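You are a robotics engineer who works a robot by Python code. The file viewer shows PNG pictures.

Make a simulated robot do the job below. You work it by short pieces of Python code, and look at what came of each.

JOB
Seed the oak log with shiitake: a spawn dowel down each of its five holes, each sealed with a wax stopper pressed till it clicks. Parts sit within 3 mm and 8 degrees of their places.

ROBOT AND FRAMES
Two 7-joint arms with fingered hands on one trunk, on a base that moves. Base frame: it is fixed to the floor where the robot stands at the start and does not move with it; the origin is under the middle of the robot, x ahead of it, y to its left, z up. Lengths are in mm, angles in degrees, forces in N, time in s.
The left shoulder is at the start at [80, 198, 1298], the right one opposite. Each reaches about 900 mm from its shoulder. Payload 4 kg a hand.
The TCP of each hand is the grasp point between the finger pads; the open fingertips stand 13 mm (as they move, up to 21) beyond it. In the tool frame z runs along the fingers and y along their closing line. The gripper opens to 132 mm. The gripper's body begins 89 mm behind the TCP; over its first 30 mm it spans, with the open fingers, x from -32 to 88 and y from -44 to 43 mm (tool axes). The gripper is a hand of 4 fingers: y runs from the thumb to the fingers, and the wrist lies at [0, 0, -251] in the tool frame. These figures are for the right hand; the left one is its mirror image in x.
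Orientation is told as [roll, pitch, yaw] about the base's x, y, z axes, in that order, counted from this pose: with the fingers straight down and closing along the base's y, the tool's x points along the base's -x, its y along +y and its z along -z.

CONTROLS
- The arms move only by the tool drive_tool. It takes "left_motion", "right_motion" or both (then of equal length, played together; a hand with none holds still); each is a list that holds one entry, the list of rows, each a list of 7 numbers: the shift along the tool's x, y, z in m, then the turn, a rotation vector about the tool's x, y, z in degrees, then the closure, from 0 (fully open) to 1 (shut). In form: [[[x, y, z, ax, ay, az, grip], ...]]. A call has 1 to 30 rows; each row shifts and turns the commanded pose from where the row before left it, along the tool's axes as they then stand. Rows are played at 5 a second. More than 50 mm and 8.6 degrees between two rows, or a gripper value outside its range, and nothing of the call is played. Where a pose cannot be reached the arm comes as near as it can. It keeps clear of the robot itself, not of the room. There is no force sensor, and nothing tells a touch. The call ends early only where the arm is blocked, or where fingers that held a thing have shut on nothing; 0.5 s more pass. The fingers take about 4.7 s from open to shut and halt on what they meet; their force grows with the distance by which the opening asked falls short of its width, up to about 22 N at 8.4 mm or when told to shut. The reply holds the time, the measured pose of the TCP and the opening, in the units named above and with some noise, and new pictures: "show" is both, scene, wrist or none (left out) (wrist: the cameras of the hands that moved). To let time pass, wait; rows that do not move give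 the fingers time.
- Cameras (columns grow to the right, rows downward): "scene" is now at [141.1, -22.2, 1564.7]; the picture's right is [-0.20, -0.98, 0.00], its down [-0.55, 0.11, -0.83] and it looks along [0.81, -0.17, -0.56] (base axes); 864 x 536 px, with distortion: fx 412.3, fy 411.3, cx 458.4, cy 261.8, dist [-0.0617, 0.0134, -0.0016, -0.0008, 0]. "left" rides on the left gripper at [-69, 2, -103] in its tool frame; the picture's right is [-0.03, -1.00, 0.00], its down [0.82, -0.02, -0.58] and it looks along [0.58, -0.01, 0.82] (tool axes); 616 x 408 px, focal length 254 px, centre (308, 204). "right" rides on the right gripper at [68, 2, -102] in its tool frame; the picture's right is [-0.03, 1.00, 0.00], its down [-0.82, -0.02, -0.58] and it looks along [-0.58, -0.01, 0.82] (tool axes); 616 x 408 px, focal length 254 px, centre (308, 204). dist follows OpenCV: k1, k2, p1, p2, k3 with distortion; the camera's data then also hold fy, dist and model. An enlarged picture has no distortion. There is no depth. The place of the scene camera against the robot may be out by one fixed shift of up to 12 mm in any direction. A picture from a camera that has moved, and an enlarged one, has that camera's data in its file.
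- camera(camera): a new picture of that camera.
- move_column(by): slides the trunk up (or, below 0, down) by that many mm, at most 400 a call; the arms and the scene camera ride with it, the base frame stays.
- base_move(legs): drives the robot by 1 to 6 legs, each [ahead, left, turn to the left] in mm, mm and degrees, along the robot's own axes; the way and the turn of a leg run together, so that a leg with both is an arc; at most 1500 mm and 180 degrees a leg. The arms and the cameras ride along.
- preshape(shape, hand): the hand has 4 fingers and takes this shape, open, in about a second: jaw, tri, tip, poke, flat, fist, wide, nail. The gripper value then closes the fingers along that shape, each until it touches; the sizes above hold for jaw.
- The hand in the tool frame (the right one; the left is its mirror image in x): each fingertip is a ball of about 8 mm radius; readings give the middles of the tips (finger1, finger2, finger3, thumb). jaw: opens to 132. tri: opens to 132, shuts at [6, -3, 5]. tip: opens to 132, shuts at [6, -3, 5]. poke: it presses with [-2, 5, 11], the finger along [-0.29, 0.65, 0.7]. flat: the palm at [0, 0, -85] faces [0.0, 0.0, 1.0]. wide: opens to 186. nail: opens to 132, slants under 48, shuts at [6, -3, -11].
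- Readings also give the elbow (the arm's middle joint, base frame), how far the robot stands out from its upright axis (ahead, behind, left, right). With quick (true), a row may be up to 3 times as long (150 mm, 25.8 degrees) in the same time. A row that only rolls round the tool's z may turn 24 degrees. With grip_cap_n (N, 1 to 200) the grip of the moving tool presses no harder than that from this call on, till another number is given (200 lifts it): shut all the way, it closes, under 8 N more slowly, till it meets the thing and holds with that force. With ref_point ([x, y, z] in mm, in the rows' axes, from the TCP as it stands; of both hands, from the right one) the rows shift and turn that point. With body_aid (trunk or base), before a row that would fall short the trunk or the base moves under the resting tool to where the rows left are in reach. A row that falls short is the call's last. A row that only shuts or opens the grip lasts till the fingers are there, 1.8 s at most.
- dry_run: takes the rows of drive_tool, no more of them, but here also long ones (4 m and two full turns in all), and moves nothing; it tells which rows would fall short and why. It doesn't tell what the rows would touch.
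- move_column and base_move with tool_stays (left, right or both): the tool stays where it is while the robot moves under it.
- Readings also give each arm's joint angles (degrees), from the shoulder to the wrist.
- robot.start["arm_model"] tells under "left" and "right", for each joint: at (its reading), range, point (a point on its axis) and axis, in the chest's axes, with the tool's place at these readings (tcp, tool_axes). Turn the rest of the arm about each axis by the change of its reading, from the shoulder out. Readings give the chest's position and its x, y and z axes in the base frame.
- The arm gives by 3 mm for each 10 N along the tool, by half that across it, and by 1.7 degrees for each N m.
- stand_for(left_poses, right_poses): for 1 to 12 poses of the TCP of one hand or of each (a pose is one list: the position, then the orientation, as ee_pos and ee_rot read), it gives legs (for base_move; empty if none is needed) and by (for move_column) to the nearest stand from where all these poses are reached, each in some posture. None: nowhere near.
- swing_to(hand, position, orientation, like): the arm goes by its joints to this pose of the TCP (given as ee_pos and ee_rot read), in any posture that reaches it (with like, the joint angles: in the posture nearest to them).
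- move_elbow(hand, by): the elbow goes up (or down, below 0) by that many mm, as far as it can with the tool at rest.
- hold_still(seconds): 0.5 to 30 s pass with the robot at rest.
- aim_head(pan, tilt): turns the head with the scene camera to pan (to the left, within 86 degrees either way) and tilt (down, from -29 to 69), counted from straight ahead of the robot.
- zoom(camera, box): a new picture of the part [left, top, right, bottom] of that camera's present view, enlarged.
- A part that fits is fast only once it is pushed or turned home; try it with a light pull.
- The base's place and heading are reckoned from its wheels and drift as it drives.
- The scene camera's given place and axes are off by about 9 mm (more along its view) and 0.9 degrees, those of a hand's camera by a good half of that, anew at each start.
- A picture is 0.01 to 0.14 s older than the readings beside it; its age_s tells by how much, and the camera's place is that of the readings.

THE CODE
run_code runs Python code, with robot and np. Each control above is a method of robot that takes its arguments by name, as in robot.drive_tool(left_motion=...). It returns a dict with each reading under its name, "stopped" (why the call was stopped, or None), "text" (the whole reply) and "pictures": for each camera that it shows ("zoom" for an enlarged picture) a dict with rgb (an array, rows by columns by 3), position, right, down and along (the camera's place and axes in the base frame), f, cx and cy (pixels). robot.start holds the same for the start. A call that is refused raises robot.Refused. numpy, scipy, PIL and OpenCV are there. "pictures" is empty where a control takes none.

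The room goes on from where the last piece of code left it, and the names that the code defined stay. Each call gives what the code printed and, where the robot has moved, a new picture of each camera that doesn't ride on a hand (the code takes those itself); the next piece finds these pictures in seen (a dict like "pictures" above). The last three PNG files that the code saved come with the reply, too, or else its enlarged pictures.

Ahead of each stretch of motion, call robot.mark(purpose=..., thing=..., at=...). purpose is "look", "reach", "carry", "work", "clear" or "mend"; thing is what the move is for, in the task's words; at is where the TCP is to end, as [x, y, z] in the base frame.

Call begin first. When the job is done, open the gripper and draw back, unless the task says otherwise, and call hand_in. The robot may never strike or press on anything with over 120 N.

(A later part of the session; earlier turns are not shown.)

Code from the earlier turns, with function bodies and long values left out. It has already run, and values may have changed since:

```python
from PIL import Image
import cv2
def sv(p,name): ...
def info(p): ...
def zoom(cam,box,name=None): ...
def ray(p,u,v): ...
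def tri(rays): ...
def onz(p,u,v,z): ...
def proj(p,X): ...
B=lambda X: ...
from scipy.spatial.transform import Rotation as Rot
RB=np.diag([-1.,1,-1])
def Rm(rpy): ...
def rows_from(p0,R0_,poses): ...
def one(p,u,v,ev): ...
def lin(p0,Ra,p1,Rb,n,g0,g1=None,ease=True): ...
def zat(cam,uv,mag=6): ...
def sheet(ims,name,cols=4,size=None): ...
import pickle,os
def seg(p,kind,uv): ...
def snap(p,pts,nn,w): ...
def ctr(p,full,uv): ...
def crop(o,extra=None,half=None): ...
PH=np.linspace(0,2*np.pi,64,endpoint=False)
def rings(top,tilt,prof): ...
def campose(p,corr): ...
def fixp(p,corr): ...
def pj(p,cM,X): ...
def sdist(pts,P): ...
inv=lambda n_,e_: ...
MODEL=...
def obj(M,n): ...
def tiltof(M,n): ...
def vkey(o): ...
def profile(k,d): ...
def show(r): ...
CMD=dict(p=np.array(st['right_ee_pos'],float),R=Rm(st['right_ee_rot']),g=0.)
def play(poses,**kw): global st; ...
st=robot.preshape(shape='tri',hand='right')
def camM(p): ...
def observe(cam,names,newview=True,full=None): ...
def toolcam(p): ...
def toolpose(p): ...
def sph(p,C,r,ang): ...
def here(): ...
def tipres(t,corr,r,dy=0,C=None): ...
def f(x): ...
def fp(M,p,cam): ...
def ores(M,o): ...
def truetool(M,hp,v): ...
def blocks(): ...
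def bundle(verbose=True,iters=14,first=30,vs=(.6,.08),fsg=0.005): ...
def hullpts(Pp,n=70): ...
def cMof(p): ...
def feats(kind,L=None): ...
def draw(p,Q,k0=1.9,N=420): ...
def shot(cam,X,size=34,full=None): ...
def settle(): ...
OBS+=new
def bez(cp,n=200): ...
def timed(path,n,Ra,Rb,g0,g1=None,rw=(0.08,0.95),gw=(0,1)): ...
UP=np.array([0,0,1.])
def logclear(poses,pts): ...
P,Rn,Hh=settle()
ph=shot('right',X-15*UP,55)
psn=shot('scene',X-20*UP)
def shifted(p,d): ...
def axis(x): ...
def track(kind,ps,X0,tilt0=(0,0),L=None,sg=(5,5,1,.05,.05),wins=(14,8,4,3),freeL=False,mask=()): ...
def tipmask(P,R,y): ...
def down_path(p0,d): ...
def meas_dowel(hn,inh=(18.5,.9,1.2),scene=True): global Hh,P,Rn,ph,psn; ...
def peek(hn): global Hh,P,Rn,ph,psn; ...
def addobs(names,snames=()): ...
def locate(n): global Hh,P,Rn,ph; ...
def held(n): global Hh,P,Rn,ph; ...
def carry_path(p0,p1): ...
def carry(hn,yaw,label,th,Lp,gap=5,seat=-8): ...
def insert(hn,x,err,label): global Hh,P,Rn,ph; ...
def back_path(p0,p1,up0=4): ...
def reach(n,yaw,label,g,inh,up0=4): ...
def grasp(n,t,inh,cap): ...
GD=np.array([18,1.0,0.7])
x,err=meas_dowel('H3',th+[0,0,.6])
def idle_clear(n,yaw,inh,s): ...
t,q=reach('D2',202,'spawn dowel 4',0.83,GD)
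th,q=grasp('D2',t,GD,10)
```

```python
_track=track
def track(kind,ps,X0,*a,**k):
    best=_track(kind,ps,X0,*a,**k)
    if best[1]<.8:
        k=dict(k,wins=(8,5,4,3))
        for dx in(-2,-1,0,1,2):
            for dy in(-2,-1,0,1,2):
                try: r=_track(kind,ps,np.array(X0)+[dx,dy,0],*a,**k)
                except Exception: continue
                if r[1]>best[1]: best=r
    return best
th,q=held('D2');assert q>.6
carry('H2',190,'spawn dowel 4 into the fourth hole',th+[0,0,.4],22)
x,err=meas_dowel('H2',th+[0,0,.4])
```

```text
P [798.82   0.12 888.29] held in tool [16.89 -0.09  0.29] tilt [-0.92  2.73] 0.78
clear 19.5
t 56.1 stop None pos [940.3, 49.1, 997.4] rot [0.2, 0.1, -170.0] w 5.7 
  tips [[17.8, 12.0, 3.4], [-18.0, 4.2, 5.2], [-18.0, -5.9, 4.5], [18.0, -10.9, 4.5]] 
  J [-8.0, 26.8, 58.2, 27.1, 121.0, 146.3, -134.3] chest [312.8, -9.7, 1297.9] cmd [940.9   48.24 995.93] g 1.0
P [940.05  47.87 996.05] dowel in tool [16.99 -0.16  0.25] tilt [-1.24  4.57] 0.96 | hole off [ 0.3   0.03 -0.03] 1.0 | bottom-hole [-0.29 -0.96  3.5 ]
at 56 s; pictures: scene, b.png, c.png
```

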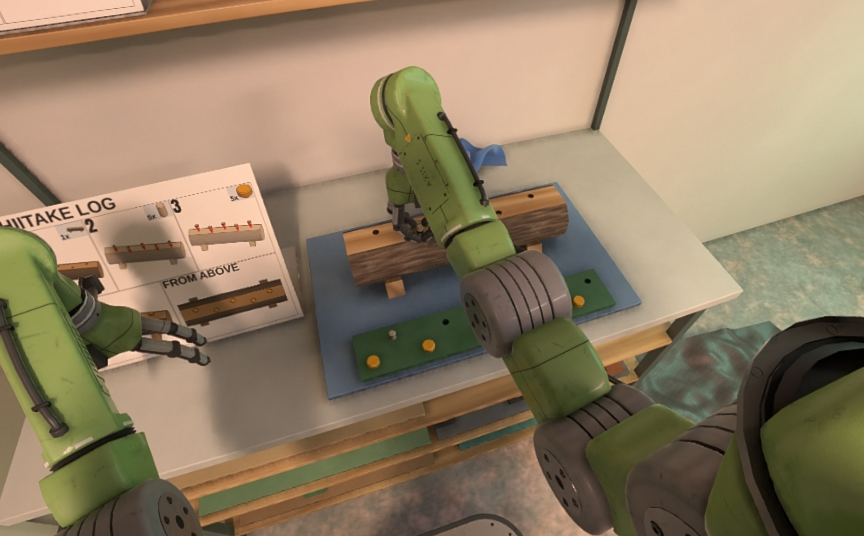

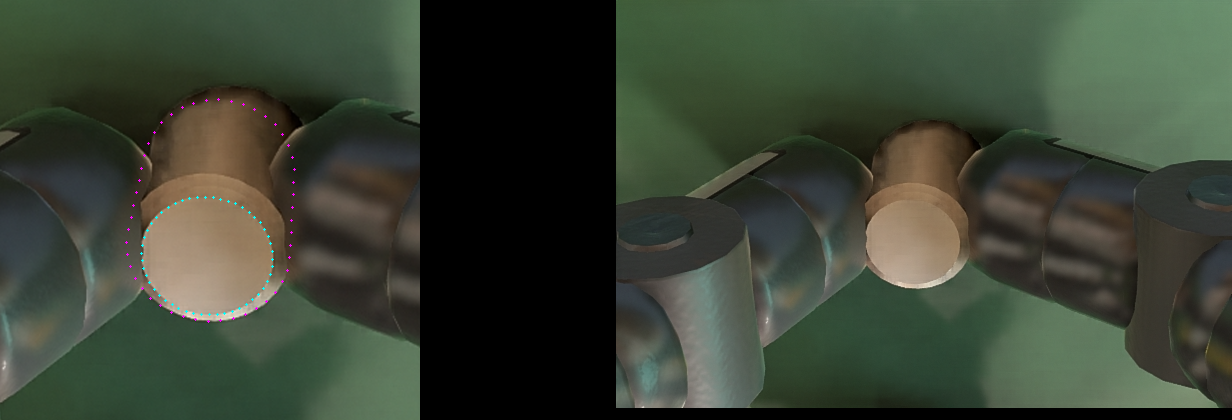

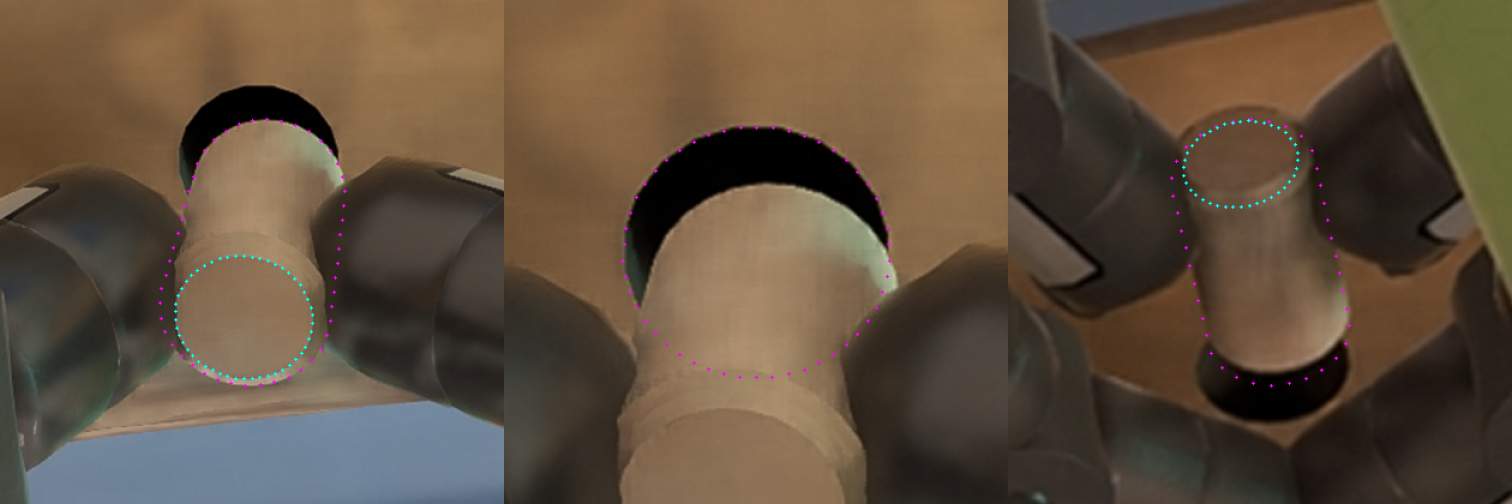

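```python
P=P+[0,0,1.0];x[2]+=1.0
insert('H2',x,np.array([0.3,-0.6,4.5]),'spawn dowel 4')
```

```text
t 57.4 stop None pos [939.2, 48.9, 985.4] rot [0.2, 0.1, -170.0] w 5.7 
  tips [[18.1, 11.1, 3.5], [-18.0, 4.2, 5.2], [-18.0, -5.9, 4.5], [18.0, -10.9, 4.5]] 
  J [-8.0, 26.1, 56.7, 28.7, 122.2, 144.7, -133.0] chest [312.9, -9.6, 1297.9] cmd [940.6   49.04 983.82] g 1.0
P [939.79  48.39 985.89] in tool [17.47 -0.18 -0.74] was [16.99 -0.16  0.25] top-hole [-0.25  1.42 16.21] 0.81
t 58.7 stop None pos [939.4, 48.8, 985.6] rot [0.2, 0.2, -170.0] w 22.8 
  tips [[17.2, 19.3, 4.8], [-18.3, 18.6, 5.3], [-17.9, -19.1, 5.2], [17.6, -18.9, 4.1]] 
  J [-8.0, 26.0, 56.8, 28.7, 122.2, 144.7, -133.0] chest [312.9, -9.7, 1297.9] cmd [940.6   49.04 983.82] g 0.83
P [939.96  48.39 986.14]
at 59 s; pictures: scene, b.png, a.png
```

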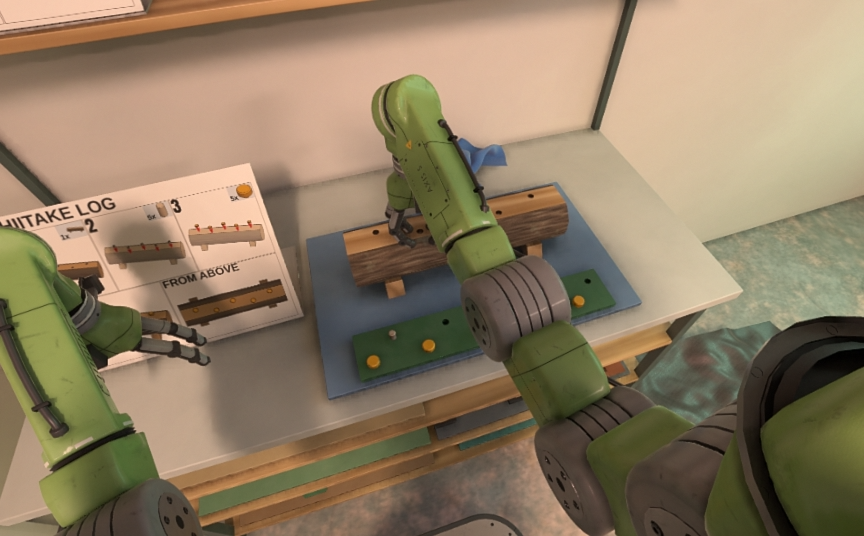

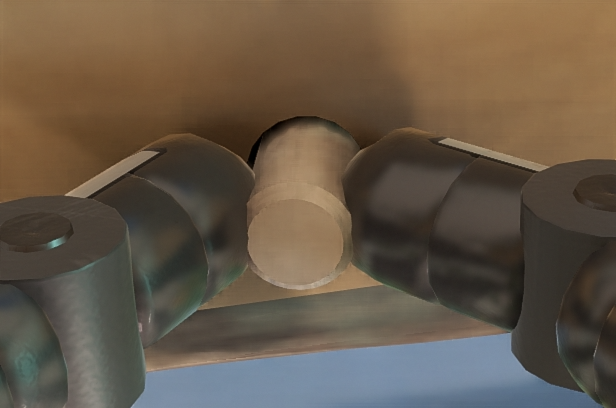

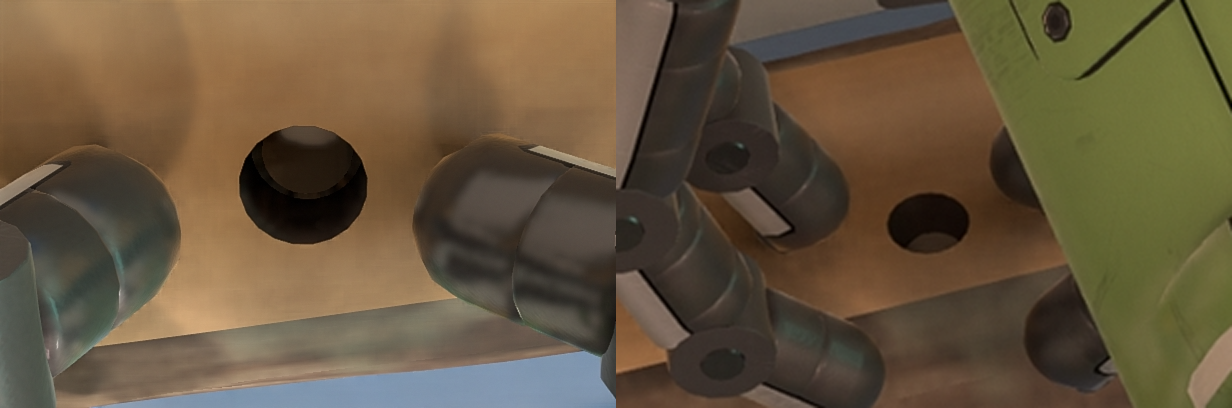

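```python
addobs(['H2']);GD=np.array([18,0.5,0.7])
def grasp(n,t,inh,cap):
    er=t-inh;assert np.abs(er).max()<4
    if abs(er[0])>.8 or abs(er[1])>.9 or abs(er[2])>1.2:
        p1=CMD['p']+Rn@er;play([(p1,CMD['R'],CMD['g']),(p1,CMD['R'],1.0)],grip_cap_n=cap)
    else: play([(CMD['p'],CMD['R'],1.0)],grip_cap_n=cap)
    return held(n)
OFF=np.array([0.3,0.2,2.2])
t,q=reach('D1',202,'spawn dowel 5',0.83,GD);assert q>.6
addobs(['D1','S1','S2'])
th,q=grasp('D1',t,GD,10);assert q>.6 and abs(th[0]-18)<1.6
OFF=np.array([-0.8,-0.3,1.6])
carry('H1',196,'spawn dowel 5 into the left-hand hole',th+[0,0,.2],22)
x,err=meas_dowel('H1',th+[0,0,.2])
```

```text
added [('H2', 0.25)] [ 0.26  0.02  0.02 -0.    0.01  0.  ]
clear 20.5
t 61.9 stop None pos [769.2, 92.5, 889.0] rot [0.0, 0.0, -158.1] w 23.8 
  tips [[17.2, 19.3, 4.8], [-18.3, 18.6, 5.3], [-17.9, -19.1, 5.2], [17.9, -20.0, 5.4]] 
  J [-23.1, -13.3, 70.6, 52.1, 125.5, 140.8, -126.8] chest [310.1, -9.5, 1297.4] cmd [770.84  94.74 886.64] g 0.83
P [768.96  93.2  888.83] off [-1.23  0.7   0.05] tilt [0.49 0.03] 0.89 in tool [19.94 -1.84  0.96]
added [('D1', 0.31)] [ 0.67 -0.53  0.03  0.02  0.03  0.01]
t 64.6 stop None pos [769.4, 96.3, 886.9] rot [0.0, 0.0, -158.1] w 5.1 
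  tips [[17.8, 13.1, 5.4], [-17.9, 5.3, 4.4], [-18.3, -6.2, 4.7], [17.8, -10.0, 5.5]] 
  J [-23.4, -12.3, 69.8, 51.7, 125.8, 140.4, -126.2] chest [310.0, -9.5, 1297.4] cmd [771.77  97.64 886.39] g 1.0
P [771.48  96.54 887.59] held in tool [17.42  1.12 -0.33] tilt [-0.44  1.8 ] 0.91
clear 19.2
t 67.9 stop None pos [941.3, 129.1, 997.5] rot [0.0, -0.1, -164.1] w 5.1 
  tips [[17.8, 13.1, 5.4], [-17.9, 5.3, 4.4], [-18.3, -6.2, 4.7], [17.8, -10.0, 5.5]] 
  J [-15.1, 41.6, 41.8, 25.2, 126.7, 139.2, -127.5] chest [311.5, -9.5, 1296.6] cmd [940.9  130.38 995.74] g 1.0
P [941.88 130.38 997.56] dowel in tool [17.36  1.12 -0.22] tilt [-0.43  2.12] 0.96 | hole off [ 0.01  0.6  -0.  ] 1.0 | bottom-hole [ 1.89 -1.19  5.3 ]
at 68 s; pictures: scene, b.png, c.png
```

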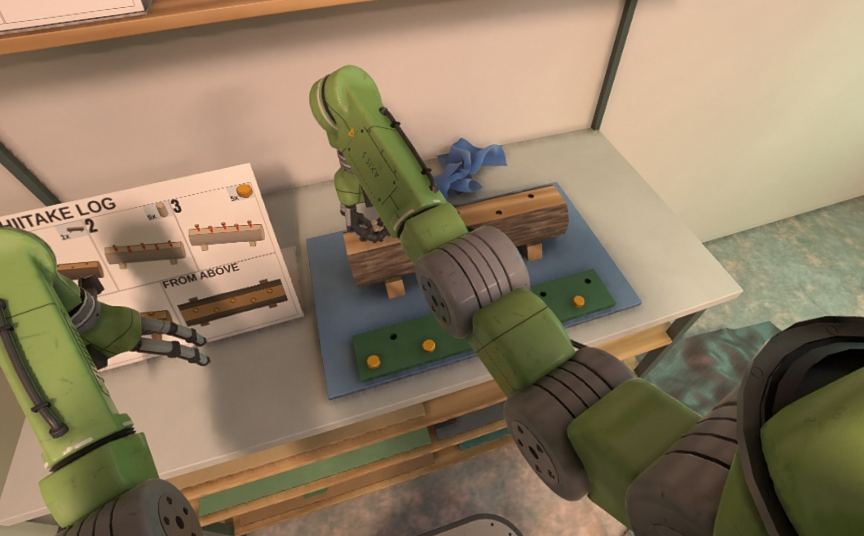

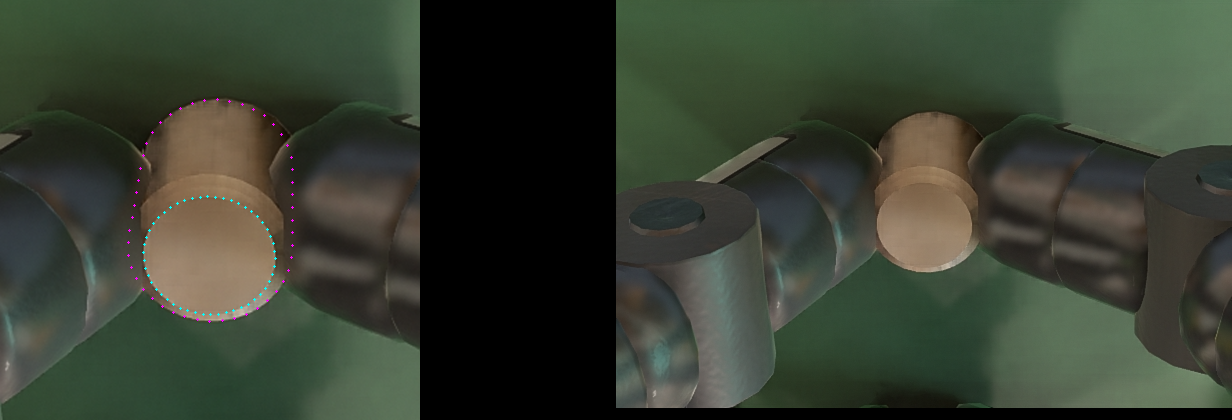

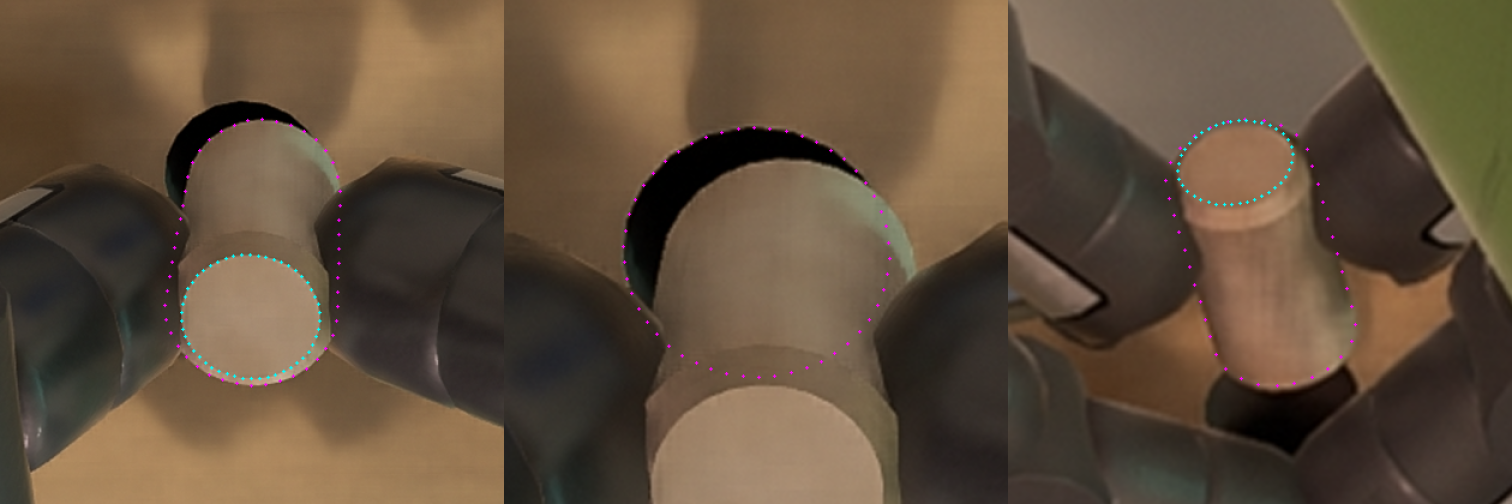

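```python
play(timed(bez([CMD['p'],CMD['p']+[-1.8,1.1,-2.5]]),2,CMD['R'],CMD['R'],1.0))
x,err=meas_dowel('H1',th+[0,0,.2]);assert np.linalg.norm(err[:2])<1.3
insert('H1',x,err,'spawn dowel 5')
```

```text
t 68.8 stop None pos [938.4, 130.5, 994.0] rot [0.0, -0.1, -164.1] w 5.1 
  tips [[17.8, 13.1, 5.4], [-17.9, 5.3, 4.4], [-18.3, -6.2, 4.7], [17.8, -10.0, 5.5]] 
  J [-15.4, 40.5, 42.2, 25.8, 126.7, 139.1, -127.2] chest [311.7, -9.3, 1296.6] cmd [939.1  131.48 993.24] g 1.0
P [938.9  131.16 994.  ] dowel in tool [17.4   1.12 -0.31] tilt [-0.56  2.16] 0.94 | hole off [-0.15  0.04 -0.  ] 1.0 | bottom-hole [-0.84  0.15  1.84]
t 70.1 stop None pos [940.1, 131.3, 984.3] rot [0.0, -0.1, -164.1] w 5.1 
  tips [[17.8, 13.1, 5.4], [-17.9, 5.3, 4.4], [-18.3, -6.2, 4.7], [17.8, -10.0, 5.5]] 
  J [-15.3, 40.3, 40.8, 26.6, 127.7, 137.7, -126.3] chest [311.7, -9.4, 1296.6] cmd [939.94 131.52 984.2 ] g 1.0
P [940.29 131.26 984.36] in tool [17.91  1.16 -1.31] was [17.4   1.12 -0.31] top-hole [ 0.69  1.23 15.21] 0.87
t 71.6 stop None pos [938.0, 130.4, 985.3] rot [0.0, 0.0, -164.1] w 23.2 
  tips [[17.7, 22.6, 4.5], [-18.3, 17.8, 5.2], [-18.2, -19.4, 4.4], [18.2, -20.3, 6.4]] 
  J [-15.3, 40.4, 40.9, 26.6, 127.7, 137.7, -126.3] chest [311.2, -9.5, 1296.6] cmd [939.94 131.52 984.2 ] g 0.83
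P [941.35 129.51 985.86]
at 72 s; pictures: scene, c.png, b.png, a.png
```

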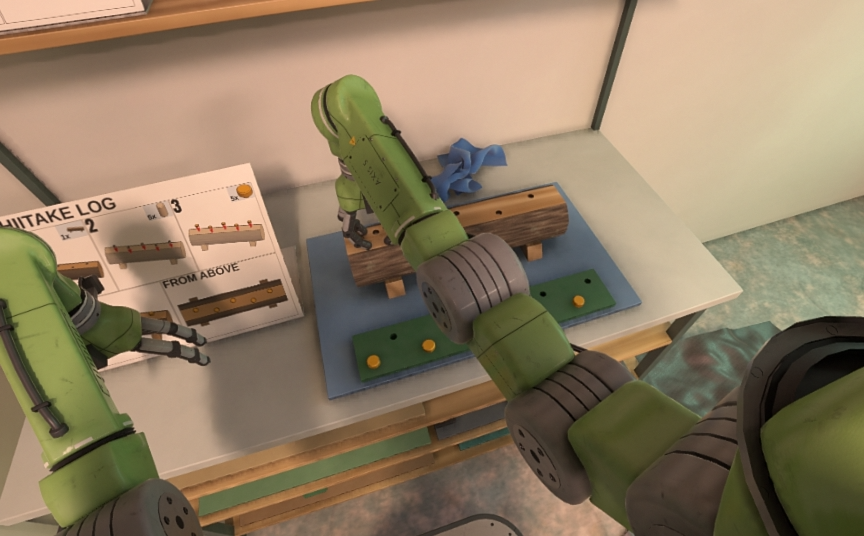

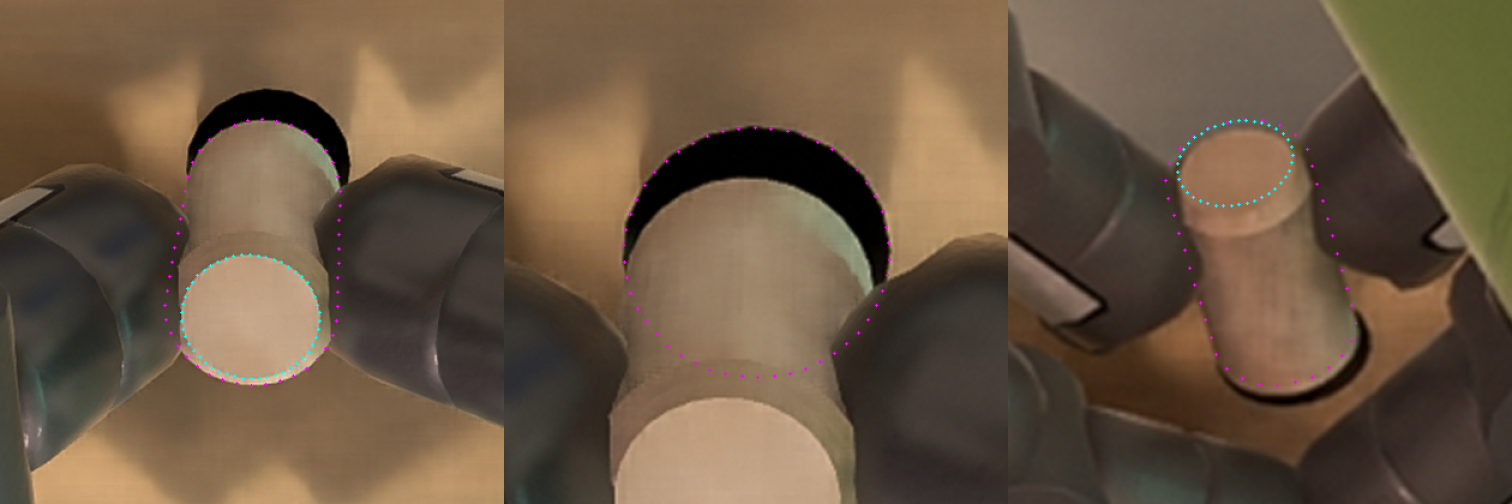

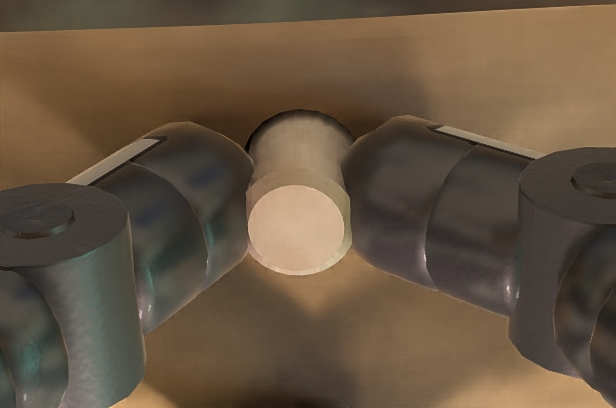

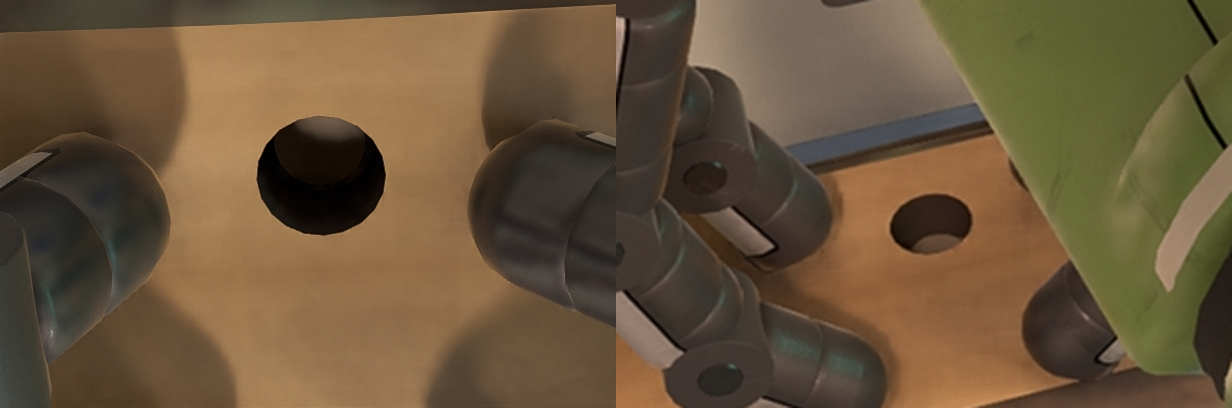

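```python
addobs(['H1']);GS=np.array([18,0.6,3.2])
print(MODEL['dims'],MODEL['zD'],MODEL['zS'],MODEL['zH'],MODEL['right'])
OFF=np.array([-0.3,-1.6,2.2-1.5])
t,q=reach('S1',200,'wax stopper 1 (left end of the rack)',0.75,GS);assert q>.6
addobs(['S1'])
def tipcheck(X,w):
    ps=shot('scene',X);im=ps['rgb'].copy();Pt=X-Rn@t;c=proj(ps,X).astype(int)
    im=cv2.resize(im[c[1]-80:c[1]+170,c[0]-150:c[0]+150],None,fx=3,fy=3,interpolation=cv2.INTER_CUBIC)
    for C in st['right_fingertips']:
        for u in sph(ps,Pt+Rn@[np.sign(C[0])*18,C[1]-.5*np.sign(C[1]),5],7.75,PH[::2]): cv2.circle(im,tuple(np.round((u-c+[150.5,80.5])*3).astype(int).tolist()),1,(255,0,255),-1)
    for u in hullpts(pj(ps,cMof(ps),rings(X,[0,0],feats('S')[0])),40)[0]: cv2.circle(im,tuple(np.round((u-c+[150.5,80.5])*3).astype(int).tolist()),1,(0,255,255),-1)
    Image.fromarray(im).save('a.png')
tipcheck(obj(MODEL,'S1'),0)
for sz in(.01,3): 
    x,q,_=track('S',[ph],obj(MODEL,'S1'),sg=(5,5,sz,.005,.005));print(Rn.T@(x[:3]-P),q)
```

```text
added [('H1', 0.3)] [-0.81  0.52  0.18 -0.02 -0.03 -0.01]
[ 5.97  1.2  14.58 10.97  1.5   9.43  6.45] [887.95] [883.33] [970.49] [  2.23  -0.62 -11.79   0.18  -0.57   0.09]
clear 18.3
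t 75.4 stop None pos [720.4, 127.5, 887.6] rot [0.2, 0.1, -160.0] w 32.3 
  tips [[17.7, 25.1, 4.9], [-18.1, 23.5, 5.3], [-18.0, -24.2, 4.9], [17.9, -24.2, 4.6]] 
  J [-31.3, -15.6, 69.9, 56.3, 123.4, 143.2, -118.6] chest [312.1, -10.0, 1297.8] cmd [720.17 127.62 886.07] g 0.75
P [721.43 127.39 888.92] off [-0.39  0.22 -0.07] tilt [-0.12  0.02] 0.96 in tool [15.89  0.64  5.76]
added [('S1', 0.18)] [ 0.21 -0.12 -0.03  0.01  0.01  0.  ]
[15.94  0.64  5.67] 0.96
[15.86  0.64  5.83] 0.96
at 75 s; pictures: scene, b.png, a.png
```

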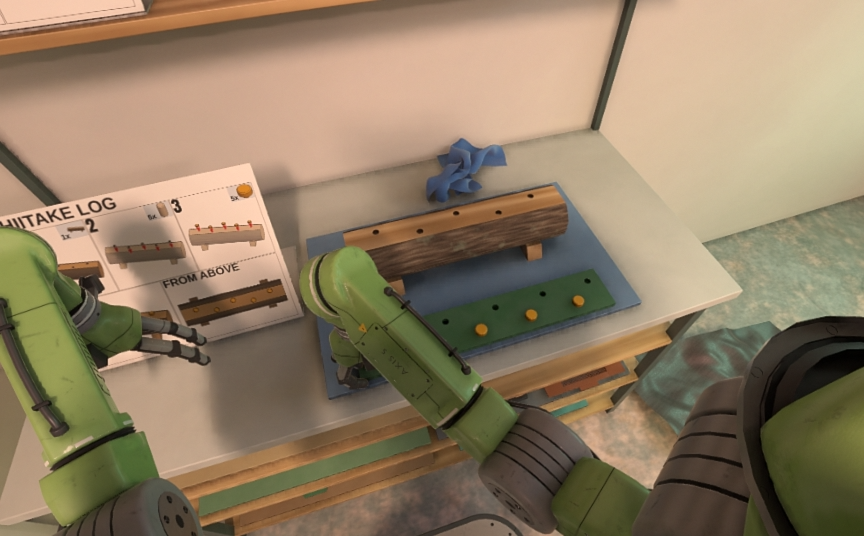

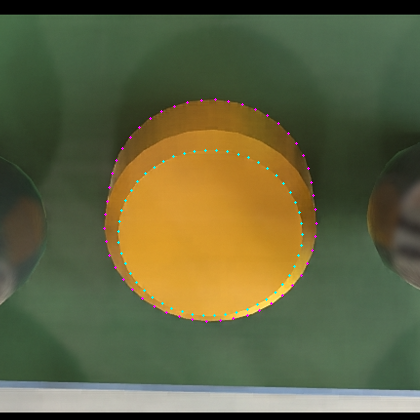

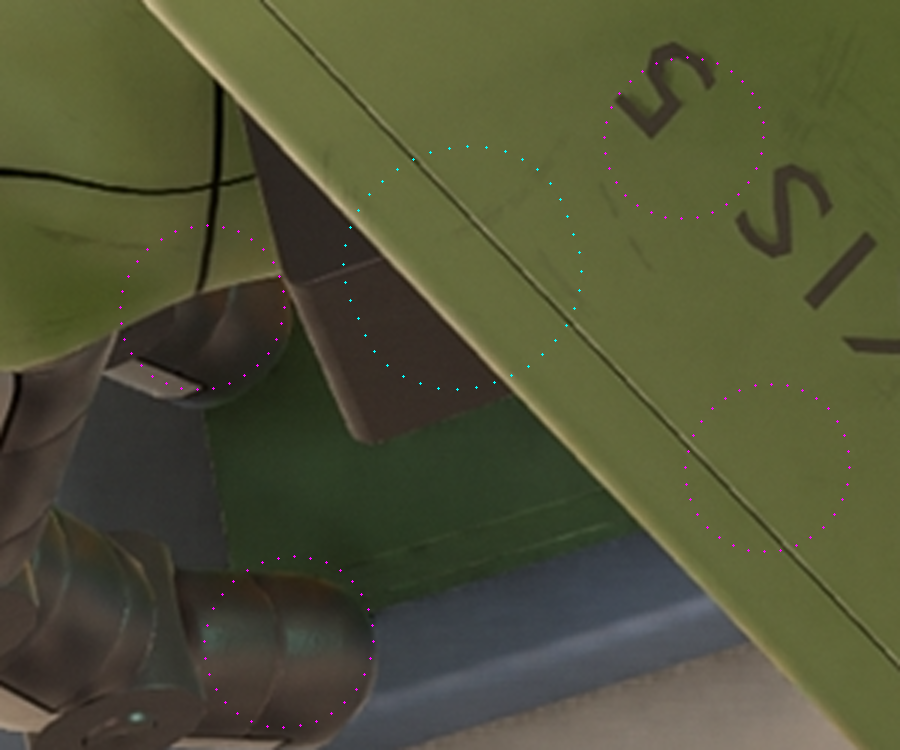

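```python
t,q=locate('S1')
for n in('S3','H1','H2'):
    ps=shot('scene',obj(MODEL,n));x,q,_=track(n[0],[ps],obj(MODEL,n),sg=(5,5,.01,.001,.001),wins=(24,14,8,4,3));print(n,x[:3]-obj(MODEL,n),q)
```

```text
P [721.43 127.39 888.92] off [-0.32  0.15 -0.09] tilt [-0.13  0.  ] 0.96 in tool [15.9   0.64  5.76]
S3 [-0.16 -0.67 -0.  ] 0.9
H1 [-0.14 -0.05 -0.  ] 1.0
H2 [-0.07 -0.07 -0.  ] 1.0
at 75 s; pictures: b.png
```

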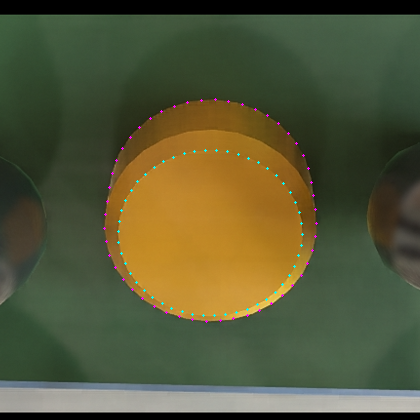

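```python
zr=MODEL['zD'][0]-MODEL['dims'][2]
X=obj(MODEL,'S1');ps=shot('scene',X);c=proj(ps,X).astype(int)
for u in((345,565),(600,490)):
    uv=np.array(u)/3+c-[150.5,80.5];print('scene edge',B(onz(ps,*uv,zr)-X))
G=cv2.GaussianBlur(ph['rgb'].astype(np.float32),(0,0),1);bl_=G[...,2]-G[...,1]
for u in(200,300,400):
    v=300+np.argmax(np.diff(bl_[300:,u]))+.5;print('hand edge',v,B(onz(ph,u,v,zr)-(P+Rn@t)))
o=[o for o in OBS if o['n']=='S1' and o['cam']=='scene'][0];p0=fixp(o['p'],MODEL['scene']+MODEL[vkey(o)])
c0=proj(p0,X).astype(int)
a_=cv2.resize(p0['rgb'][c0[1]-80:c0[1]+190,c0[0]-150:c0[0]+150],None,fx=3,fy=3,interpolation=cv2.INTER_CUBIC)
b_=cv2.resize(ps['rgb'][c[1]-80:c[1]+190,c[0]-150:c[0]+150],None,fx=3,fy=3,interpolation=cv2.INTER_CUBIC)
sheet([a_,b_],'a.png',2);sv(Hh,'b.png');sv(ph,'c.png')
```

```text
scene edge [-24.66  16.9   -9.93]
scene edge [-24.85  -8.01  -9.93]
hand edge 377.5 [-24.93  11.98  -9.84]
hand edge 313.5 [-15.88   0.45  -9.84]
hand edge 382.5 [-24.91 -11.49  -9.84]
at 75 s; pictures: a.png, b.png, c.png
```

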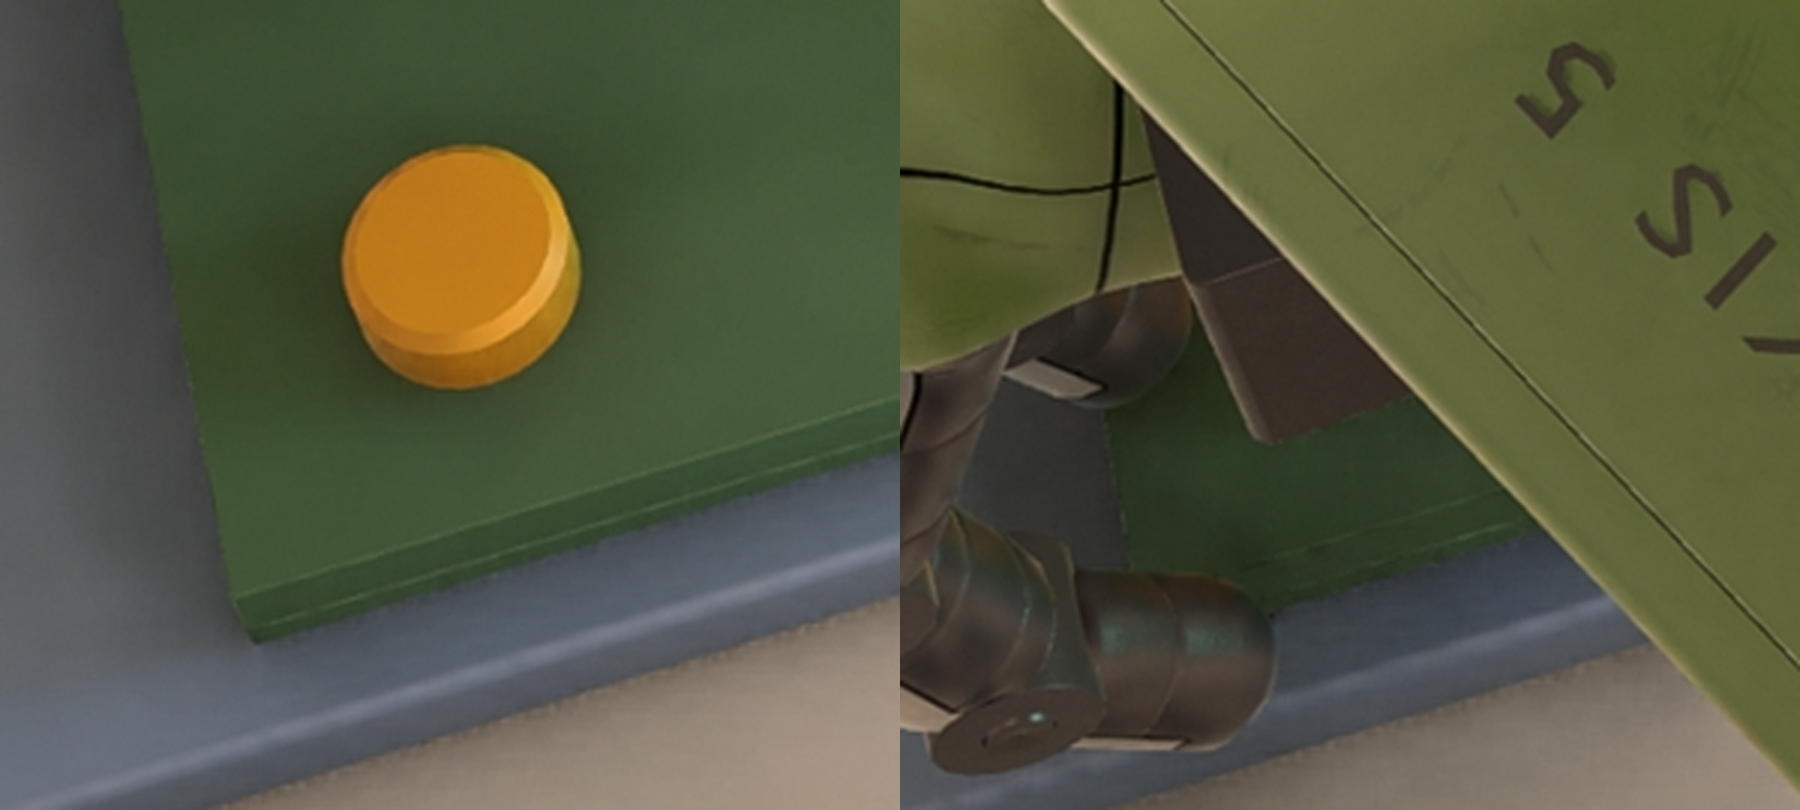

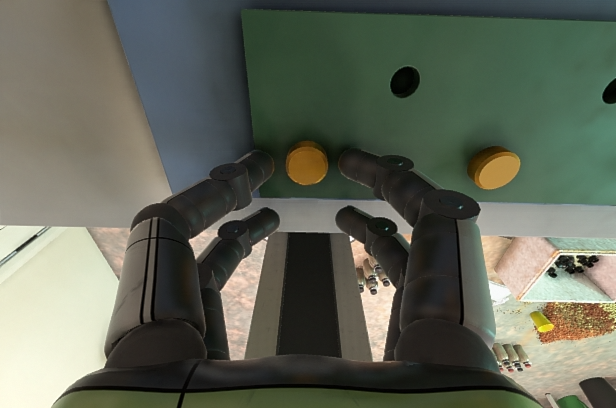

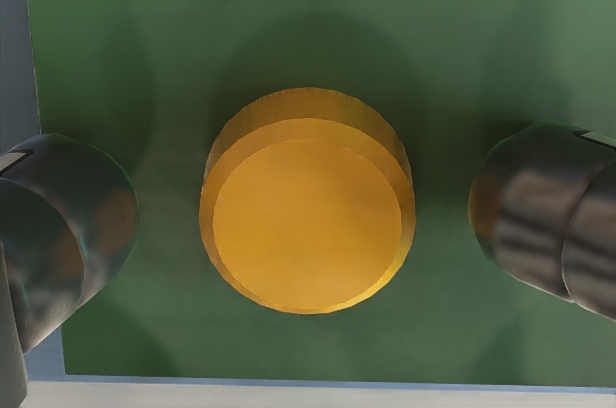

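```python
ph=shot('right',P+Rn@[0,0,5],75);im=ph['rgb'].copy();im=cv2.resize(im,None,fx=2,fy=2,interpolation=cv2.INTER_CUBIC);im=np.clip(im*1.8,0,255).astype(np.uint8)
for C in ([18,24,5],[-18,24,5],[-18,-24,5],[18,-24,5]):
    for u in sph(ph,P+Rn@C,7.75,PH[::2]): cv2.circle(im,tuple(np.round((u+.25)*2).astype(int).tolist()),1,(255,0,255),-1)
Image.fromarray(im).save('a.png')
print(Rn,Rot.from_matrix(Rn@RB).as_euler('xyz',degrees=True),t)
for n in('S1','S2'):
    p_=shot('right',obj(MODEL,n)-5*UP,42)
    for sz in(.01,3):
        x,q,_=track('S',[p_],obj(MODEL,n),sg=(5,5,sz,.005,.005),wins=(24,14,8,4,3));print(n,x[:3]-obj(MODEL,n),q)
tipcheck(obj(MODEL,'S1'),0);os.rename('a.png','b.png');Image.fromarray(im).save('a.png')
```

```text
[[ 0.94  0.34  0.  ]
 [ 0.34 -0.94 -0.  ]
 [ 0.    0.   -1.  ]] [   0.18    0.15 -159.94] [15.9   0.64  5.76]
S1 [-0.27  0.16 -0.  ] 0.96
S1 [-0.32  0.14 -0.11] 0.96
S2 [-0.05  0.65 -0.  ] 0.92
S2 [-0.08  0.52 -0.14] 0.94
at 75 s; pictures: b.png, a.png
```

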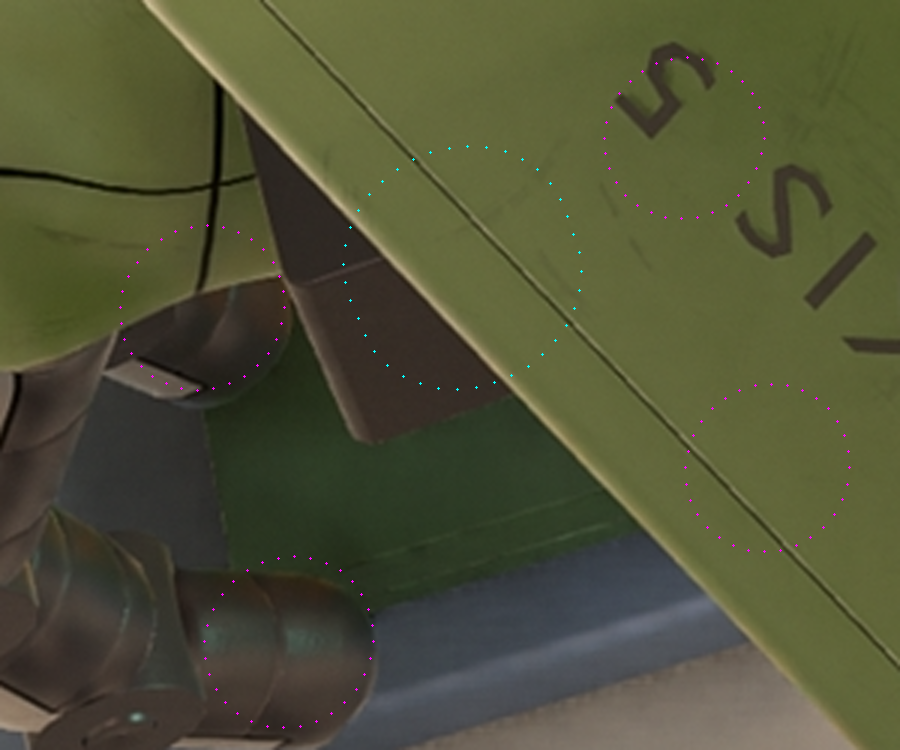

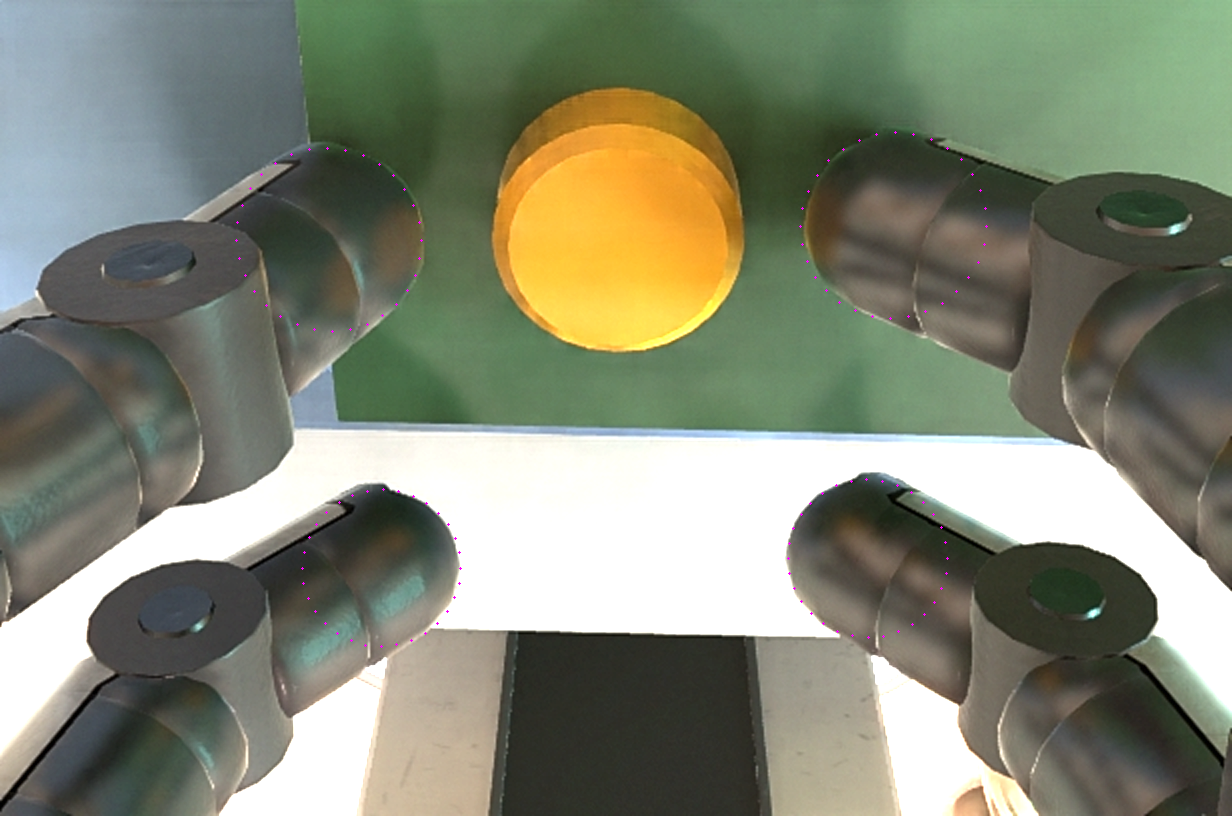

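```python
print(ph['age_s'],ps['age_s'])
p1=CMD['p']+Rn@np.array([-1.1,0,1.9])
play([((CMD['p']+p1)/2,CMD['R'],CMD['g'])]+[(p1,CMD['R'],CMD['g'])]*2)
t,q=locate('S1');tipcheck(obj(MODEL,'S1'),0)
x,q,_=track('S',[ph],obj(MODEL,'S1'),sg=(5,5,3,.005,.005));print(Rn.T@(x[:3]-P),q)
```

```text
0.028 0.045
t 76.0 stop None pos [720.2, 127.3, 887.2] rot [0.2, 0.5, -160.0] w 33.5 
  tips [[17.7, 25.1, 4.9], [-18.1, 23.5, 5.3], [-18.0, -24.2, 4.9], [17.9, -24.2, 4.6]] 
  J [-31.3, -15.8, 69.7, 56.8, 123.5, 142.9, -118.4] chest [312.1, -10.0, 1297.9] cmd [719.14 127.24 884.17] g 0.75
P [720.66 126.67 887.79] off [-0.86 -0.32 -0.62] tilt [-0.27 -0.09] 0.93 in tool [16.18  0.44  5.23]
[16.07  0.43  5.5 ] 0.95
at 76 s; pictures: scene, b.png, a.png
```

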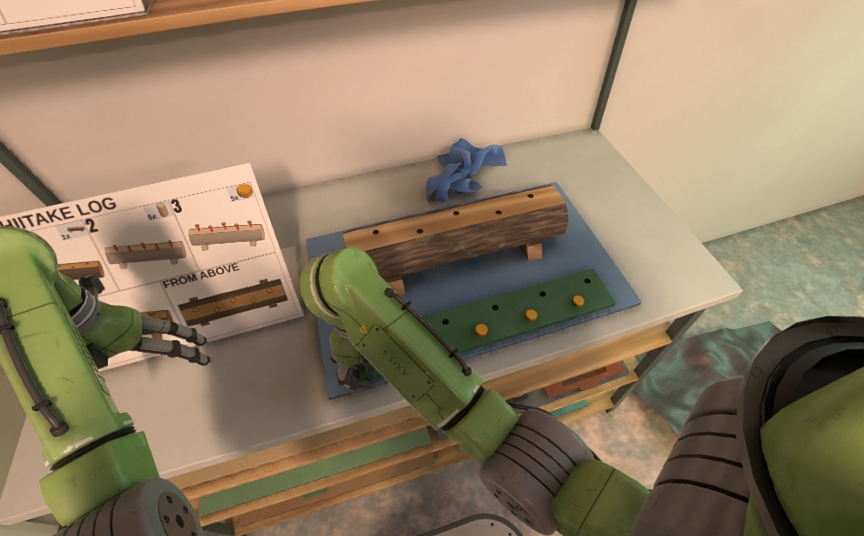

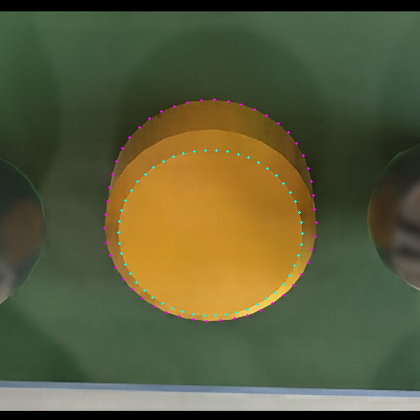

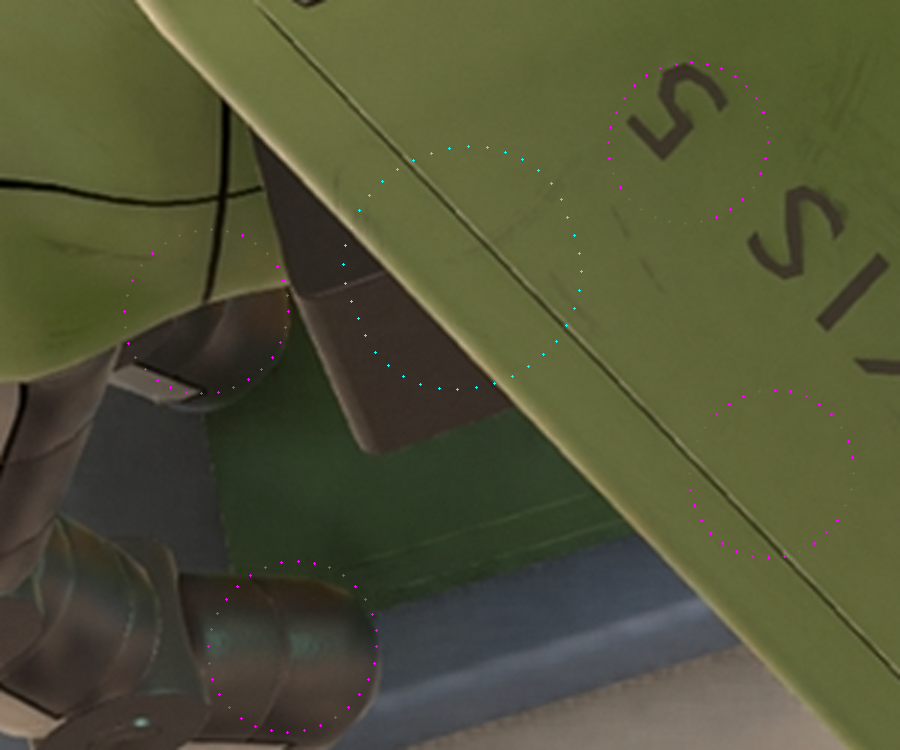

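```python
GS=np.array([17.1,0.6,5.5])
def tipmask(P,R,y): return [(P+R@[17.1,.8+s*y,7],9.5) for s in(1,-1)]+[(P+R@[-18.9,s*5,7],9.5) for s in(1,-1)]
play([(CMD['p'],CMD['R'],1.0)],grip_cap_n=10)
th,q=held('S1')
```

```text
t 77.8 stop None pos [719.3, 127.8, 888.4] rot [0.1, 0.3, -159.9] w 11.4 
  tips [[18.3, 18.0, 4.9], [-17.8, 5.2, 4.1], [-17.8, -5.9, 4.0], [18.1, -15.5, 4.7]] 
  J [-31.3, -15.9, 69.7, 56.9, 123.7, 142.9, -118.4] chest [311.9, -9.7, 1297.8] cmd [719.14 127.24 884.17] g 1.0
P [720.47 127.31 887.94] held in tool [16.46  1.66  5.17] tilt [ 0.19 -0.01] 0.87
at 78 s; pictures: scene, b.png
```

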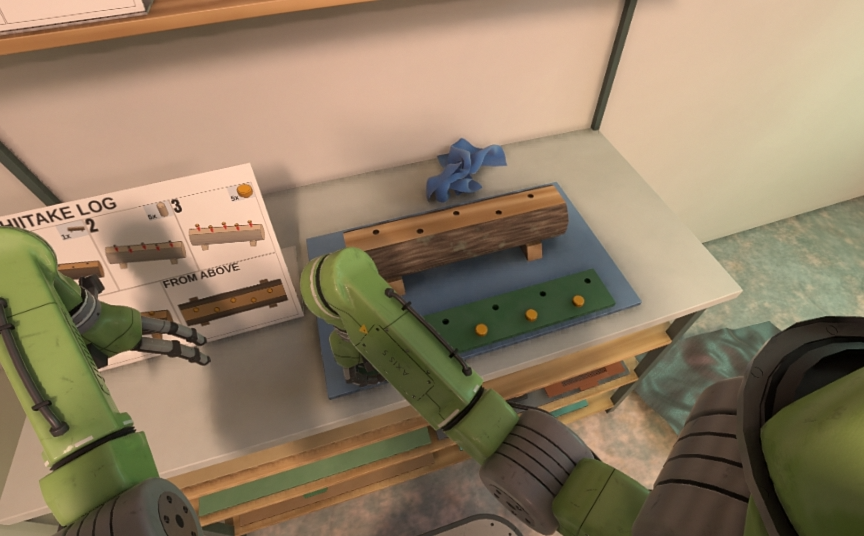

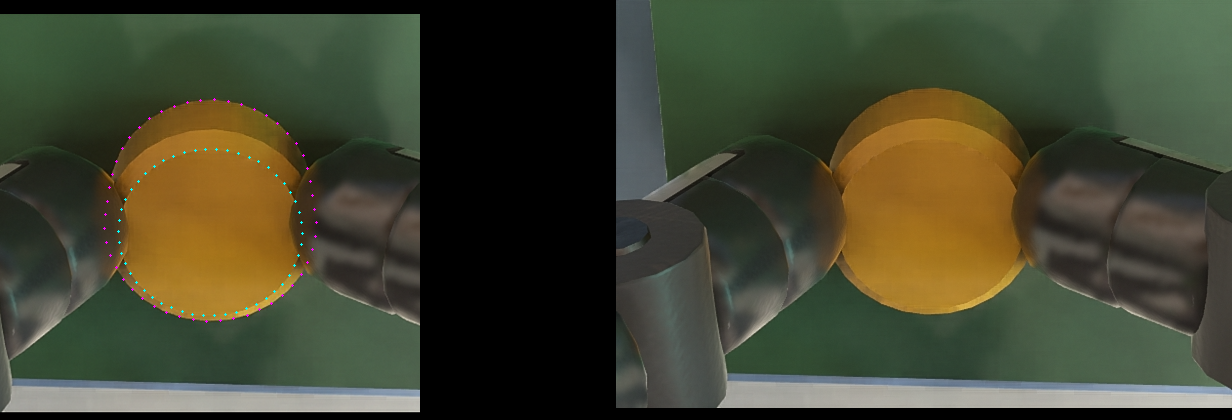

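```python
OFF=np.array([-0.1,-0.5,1.6])
def meas_stop(hn,inh,hole=True):
    global P,Rn,Hh,ph,psn
    P,Rn,Hh=settle();Hc=obj(MODEL,hn);X=P+Rn@inh
    ph=shot('right',(X+Hc)/2,50);psn=shot('scene',X-15*UP);mk=tipmask(P,Rn,16.5)
    x,q,ims=track('S',[ph],X,sg=(3,3,.5,.1,.1),mask=mk,wins=(20,14,8,4,3));bot=x[:3]-axis(x)*16
    print('P',P,'stopper in tool',Rn.T@(x[:3]-P),'tilt',np.degrees(x[3:5]),q)
    if hole:
        xh,qh,im2=track('H',[ph],Hc,sg=(5,5,.4,.002,.002),mask=[(x[:3]-9.4*UP,11.6)]+mk,wins=(20,14,8,4,3))
        print('hole off',xh[:3]-Hc,qh,'| stem-hole',bot-xh[:3])
    else: xh=Hc;im2=[]
    xs=x.copy();xs[:3]+=Hc-xh[:3]
    y,qs,im3=track('S',[psn],xs[:3],xs[3:5],sg=(3,3,.01,.002,.002),mask=mk,wins=(20,14,8,4,3))
    print('scene: top-hole',y[:3]-Hc,qs,'hand: top-hole',xs[:3]-Hc)
    Z=tri([(np.array(psn['position']),(y[:3]-psn['position'])/np.linalg.norm(y[:3]-psn['position'])),(xs[:3],(x[:3]-ph['position'])/np.linalg.norm(x[:3]-ph['position']))])[0]
    er=Z-axis(x)*16-Hc;print('stereo stem-hole',er)
    sheet(ims+im2+im3,'c.png',3,1.2);return x,er
carry('H1',196,'wax stopper 1 into the left-hand hole',th,17,gap=15,seat=-7)
x,err=meas_stop('H1',th);sv(psn,'a.png')
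```

```text
clear 30.7
t 82.6 stop None pos [940.9, 130.7, 1007.4] rot [-0.1, 0.1, -164.1] w 10.9 
  tips [[18.3, 18.0, 4.9], [-17.8, 5.2, 4.1], [-17.8, -5.9, 4.0], [18.3, -14.2, 5.2]] 
  J [-15.2, 41.4, 43.5, 24.8, 125.6, 140.7, -128.5] chest [312.7, -9.8, 1297.2] cmd [ 941.34  131.17 1006.  ] g 1.0
P [ 940.54  130.38 1006.37] stopper in tool [16.42  1.78  5.7 ] tilt [ 0.01 -1.55] 0.91
hole off [-0.78  0.66 -0.01] 1.0 | stem-hole [ 0.1  -0.7  14.31]
scene: top-hole [ 0.49 -1.09 30.3 ] 0.96 hand: top-hole [ 0.1  -1.14 30.3 ]
stereo stem-hole [ 0.23 -0.7  14.57]
at 83 s; pictures: scene, c.png, a.png
```

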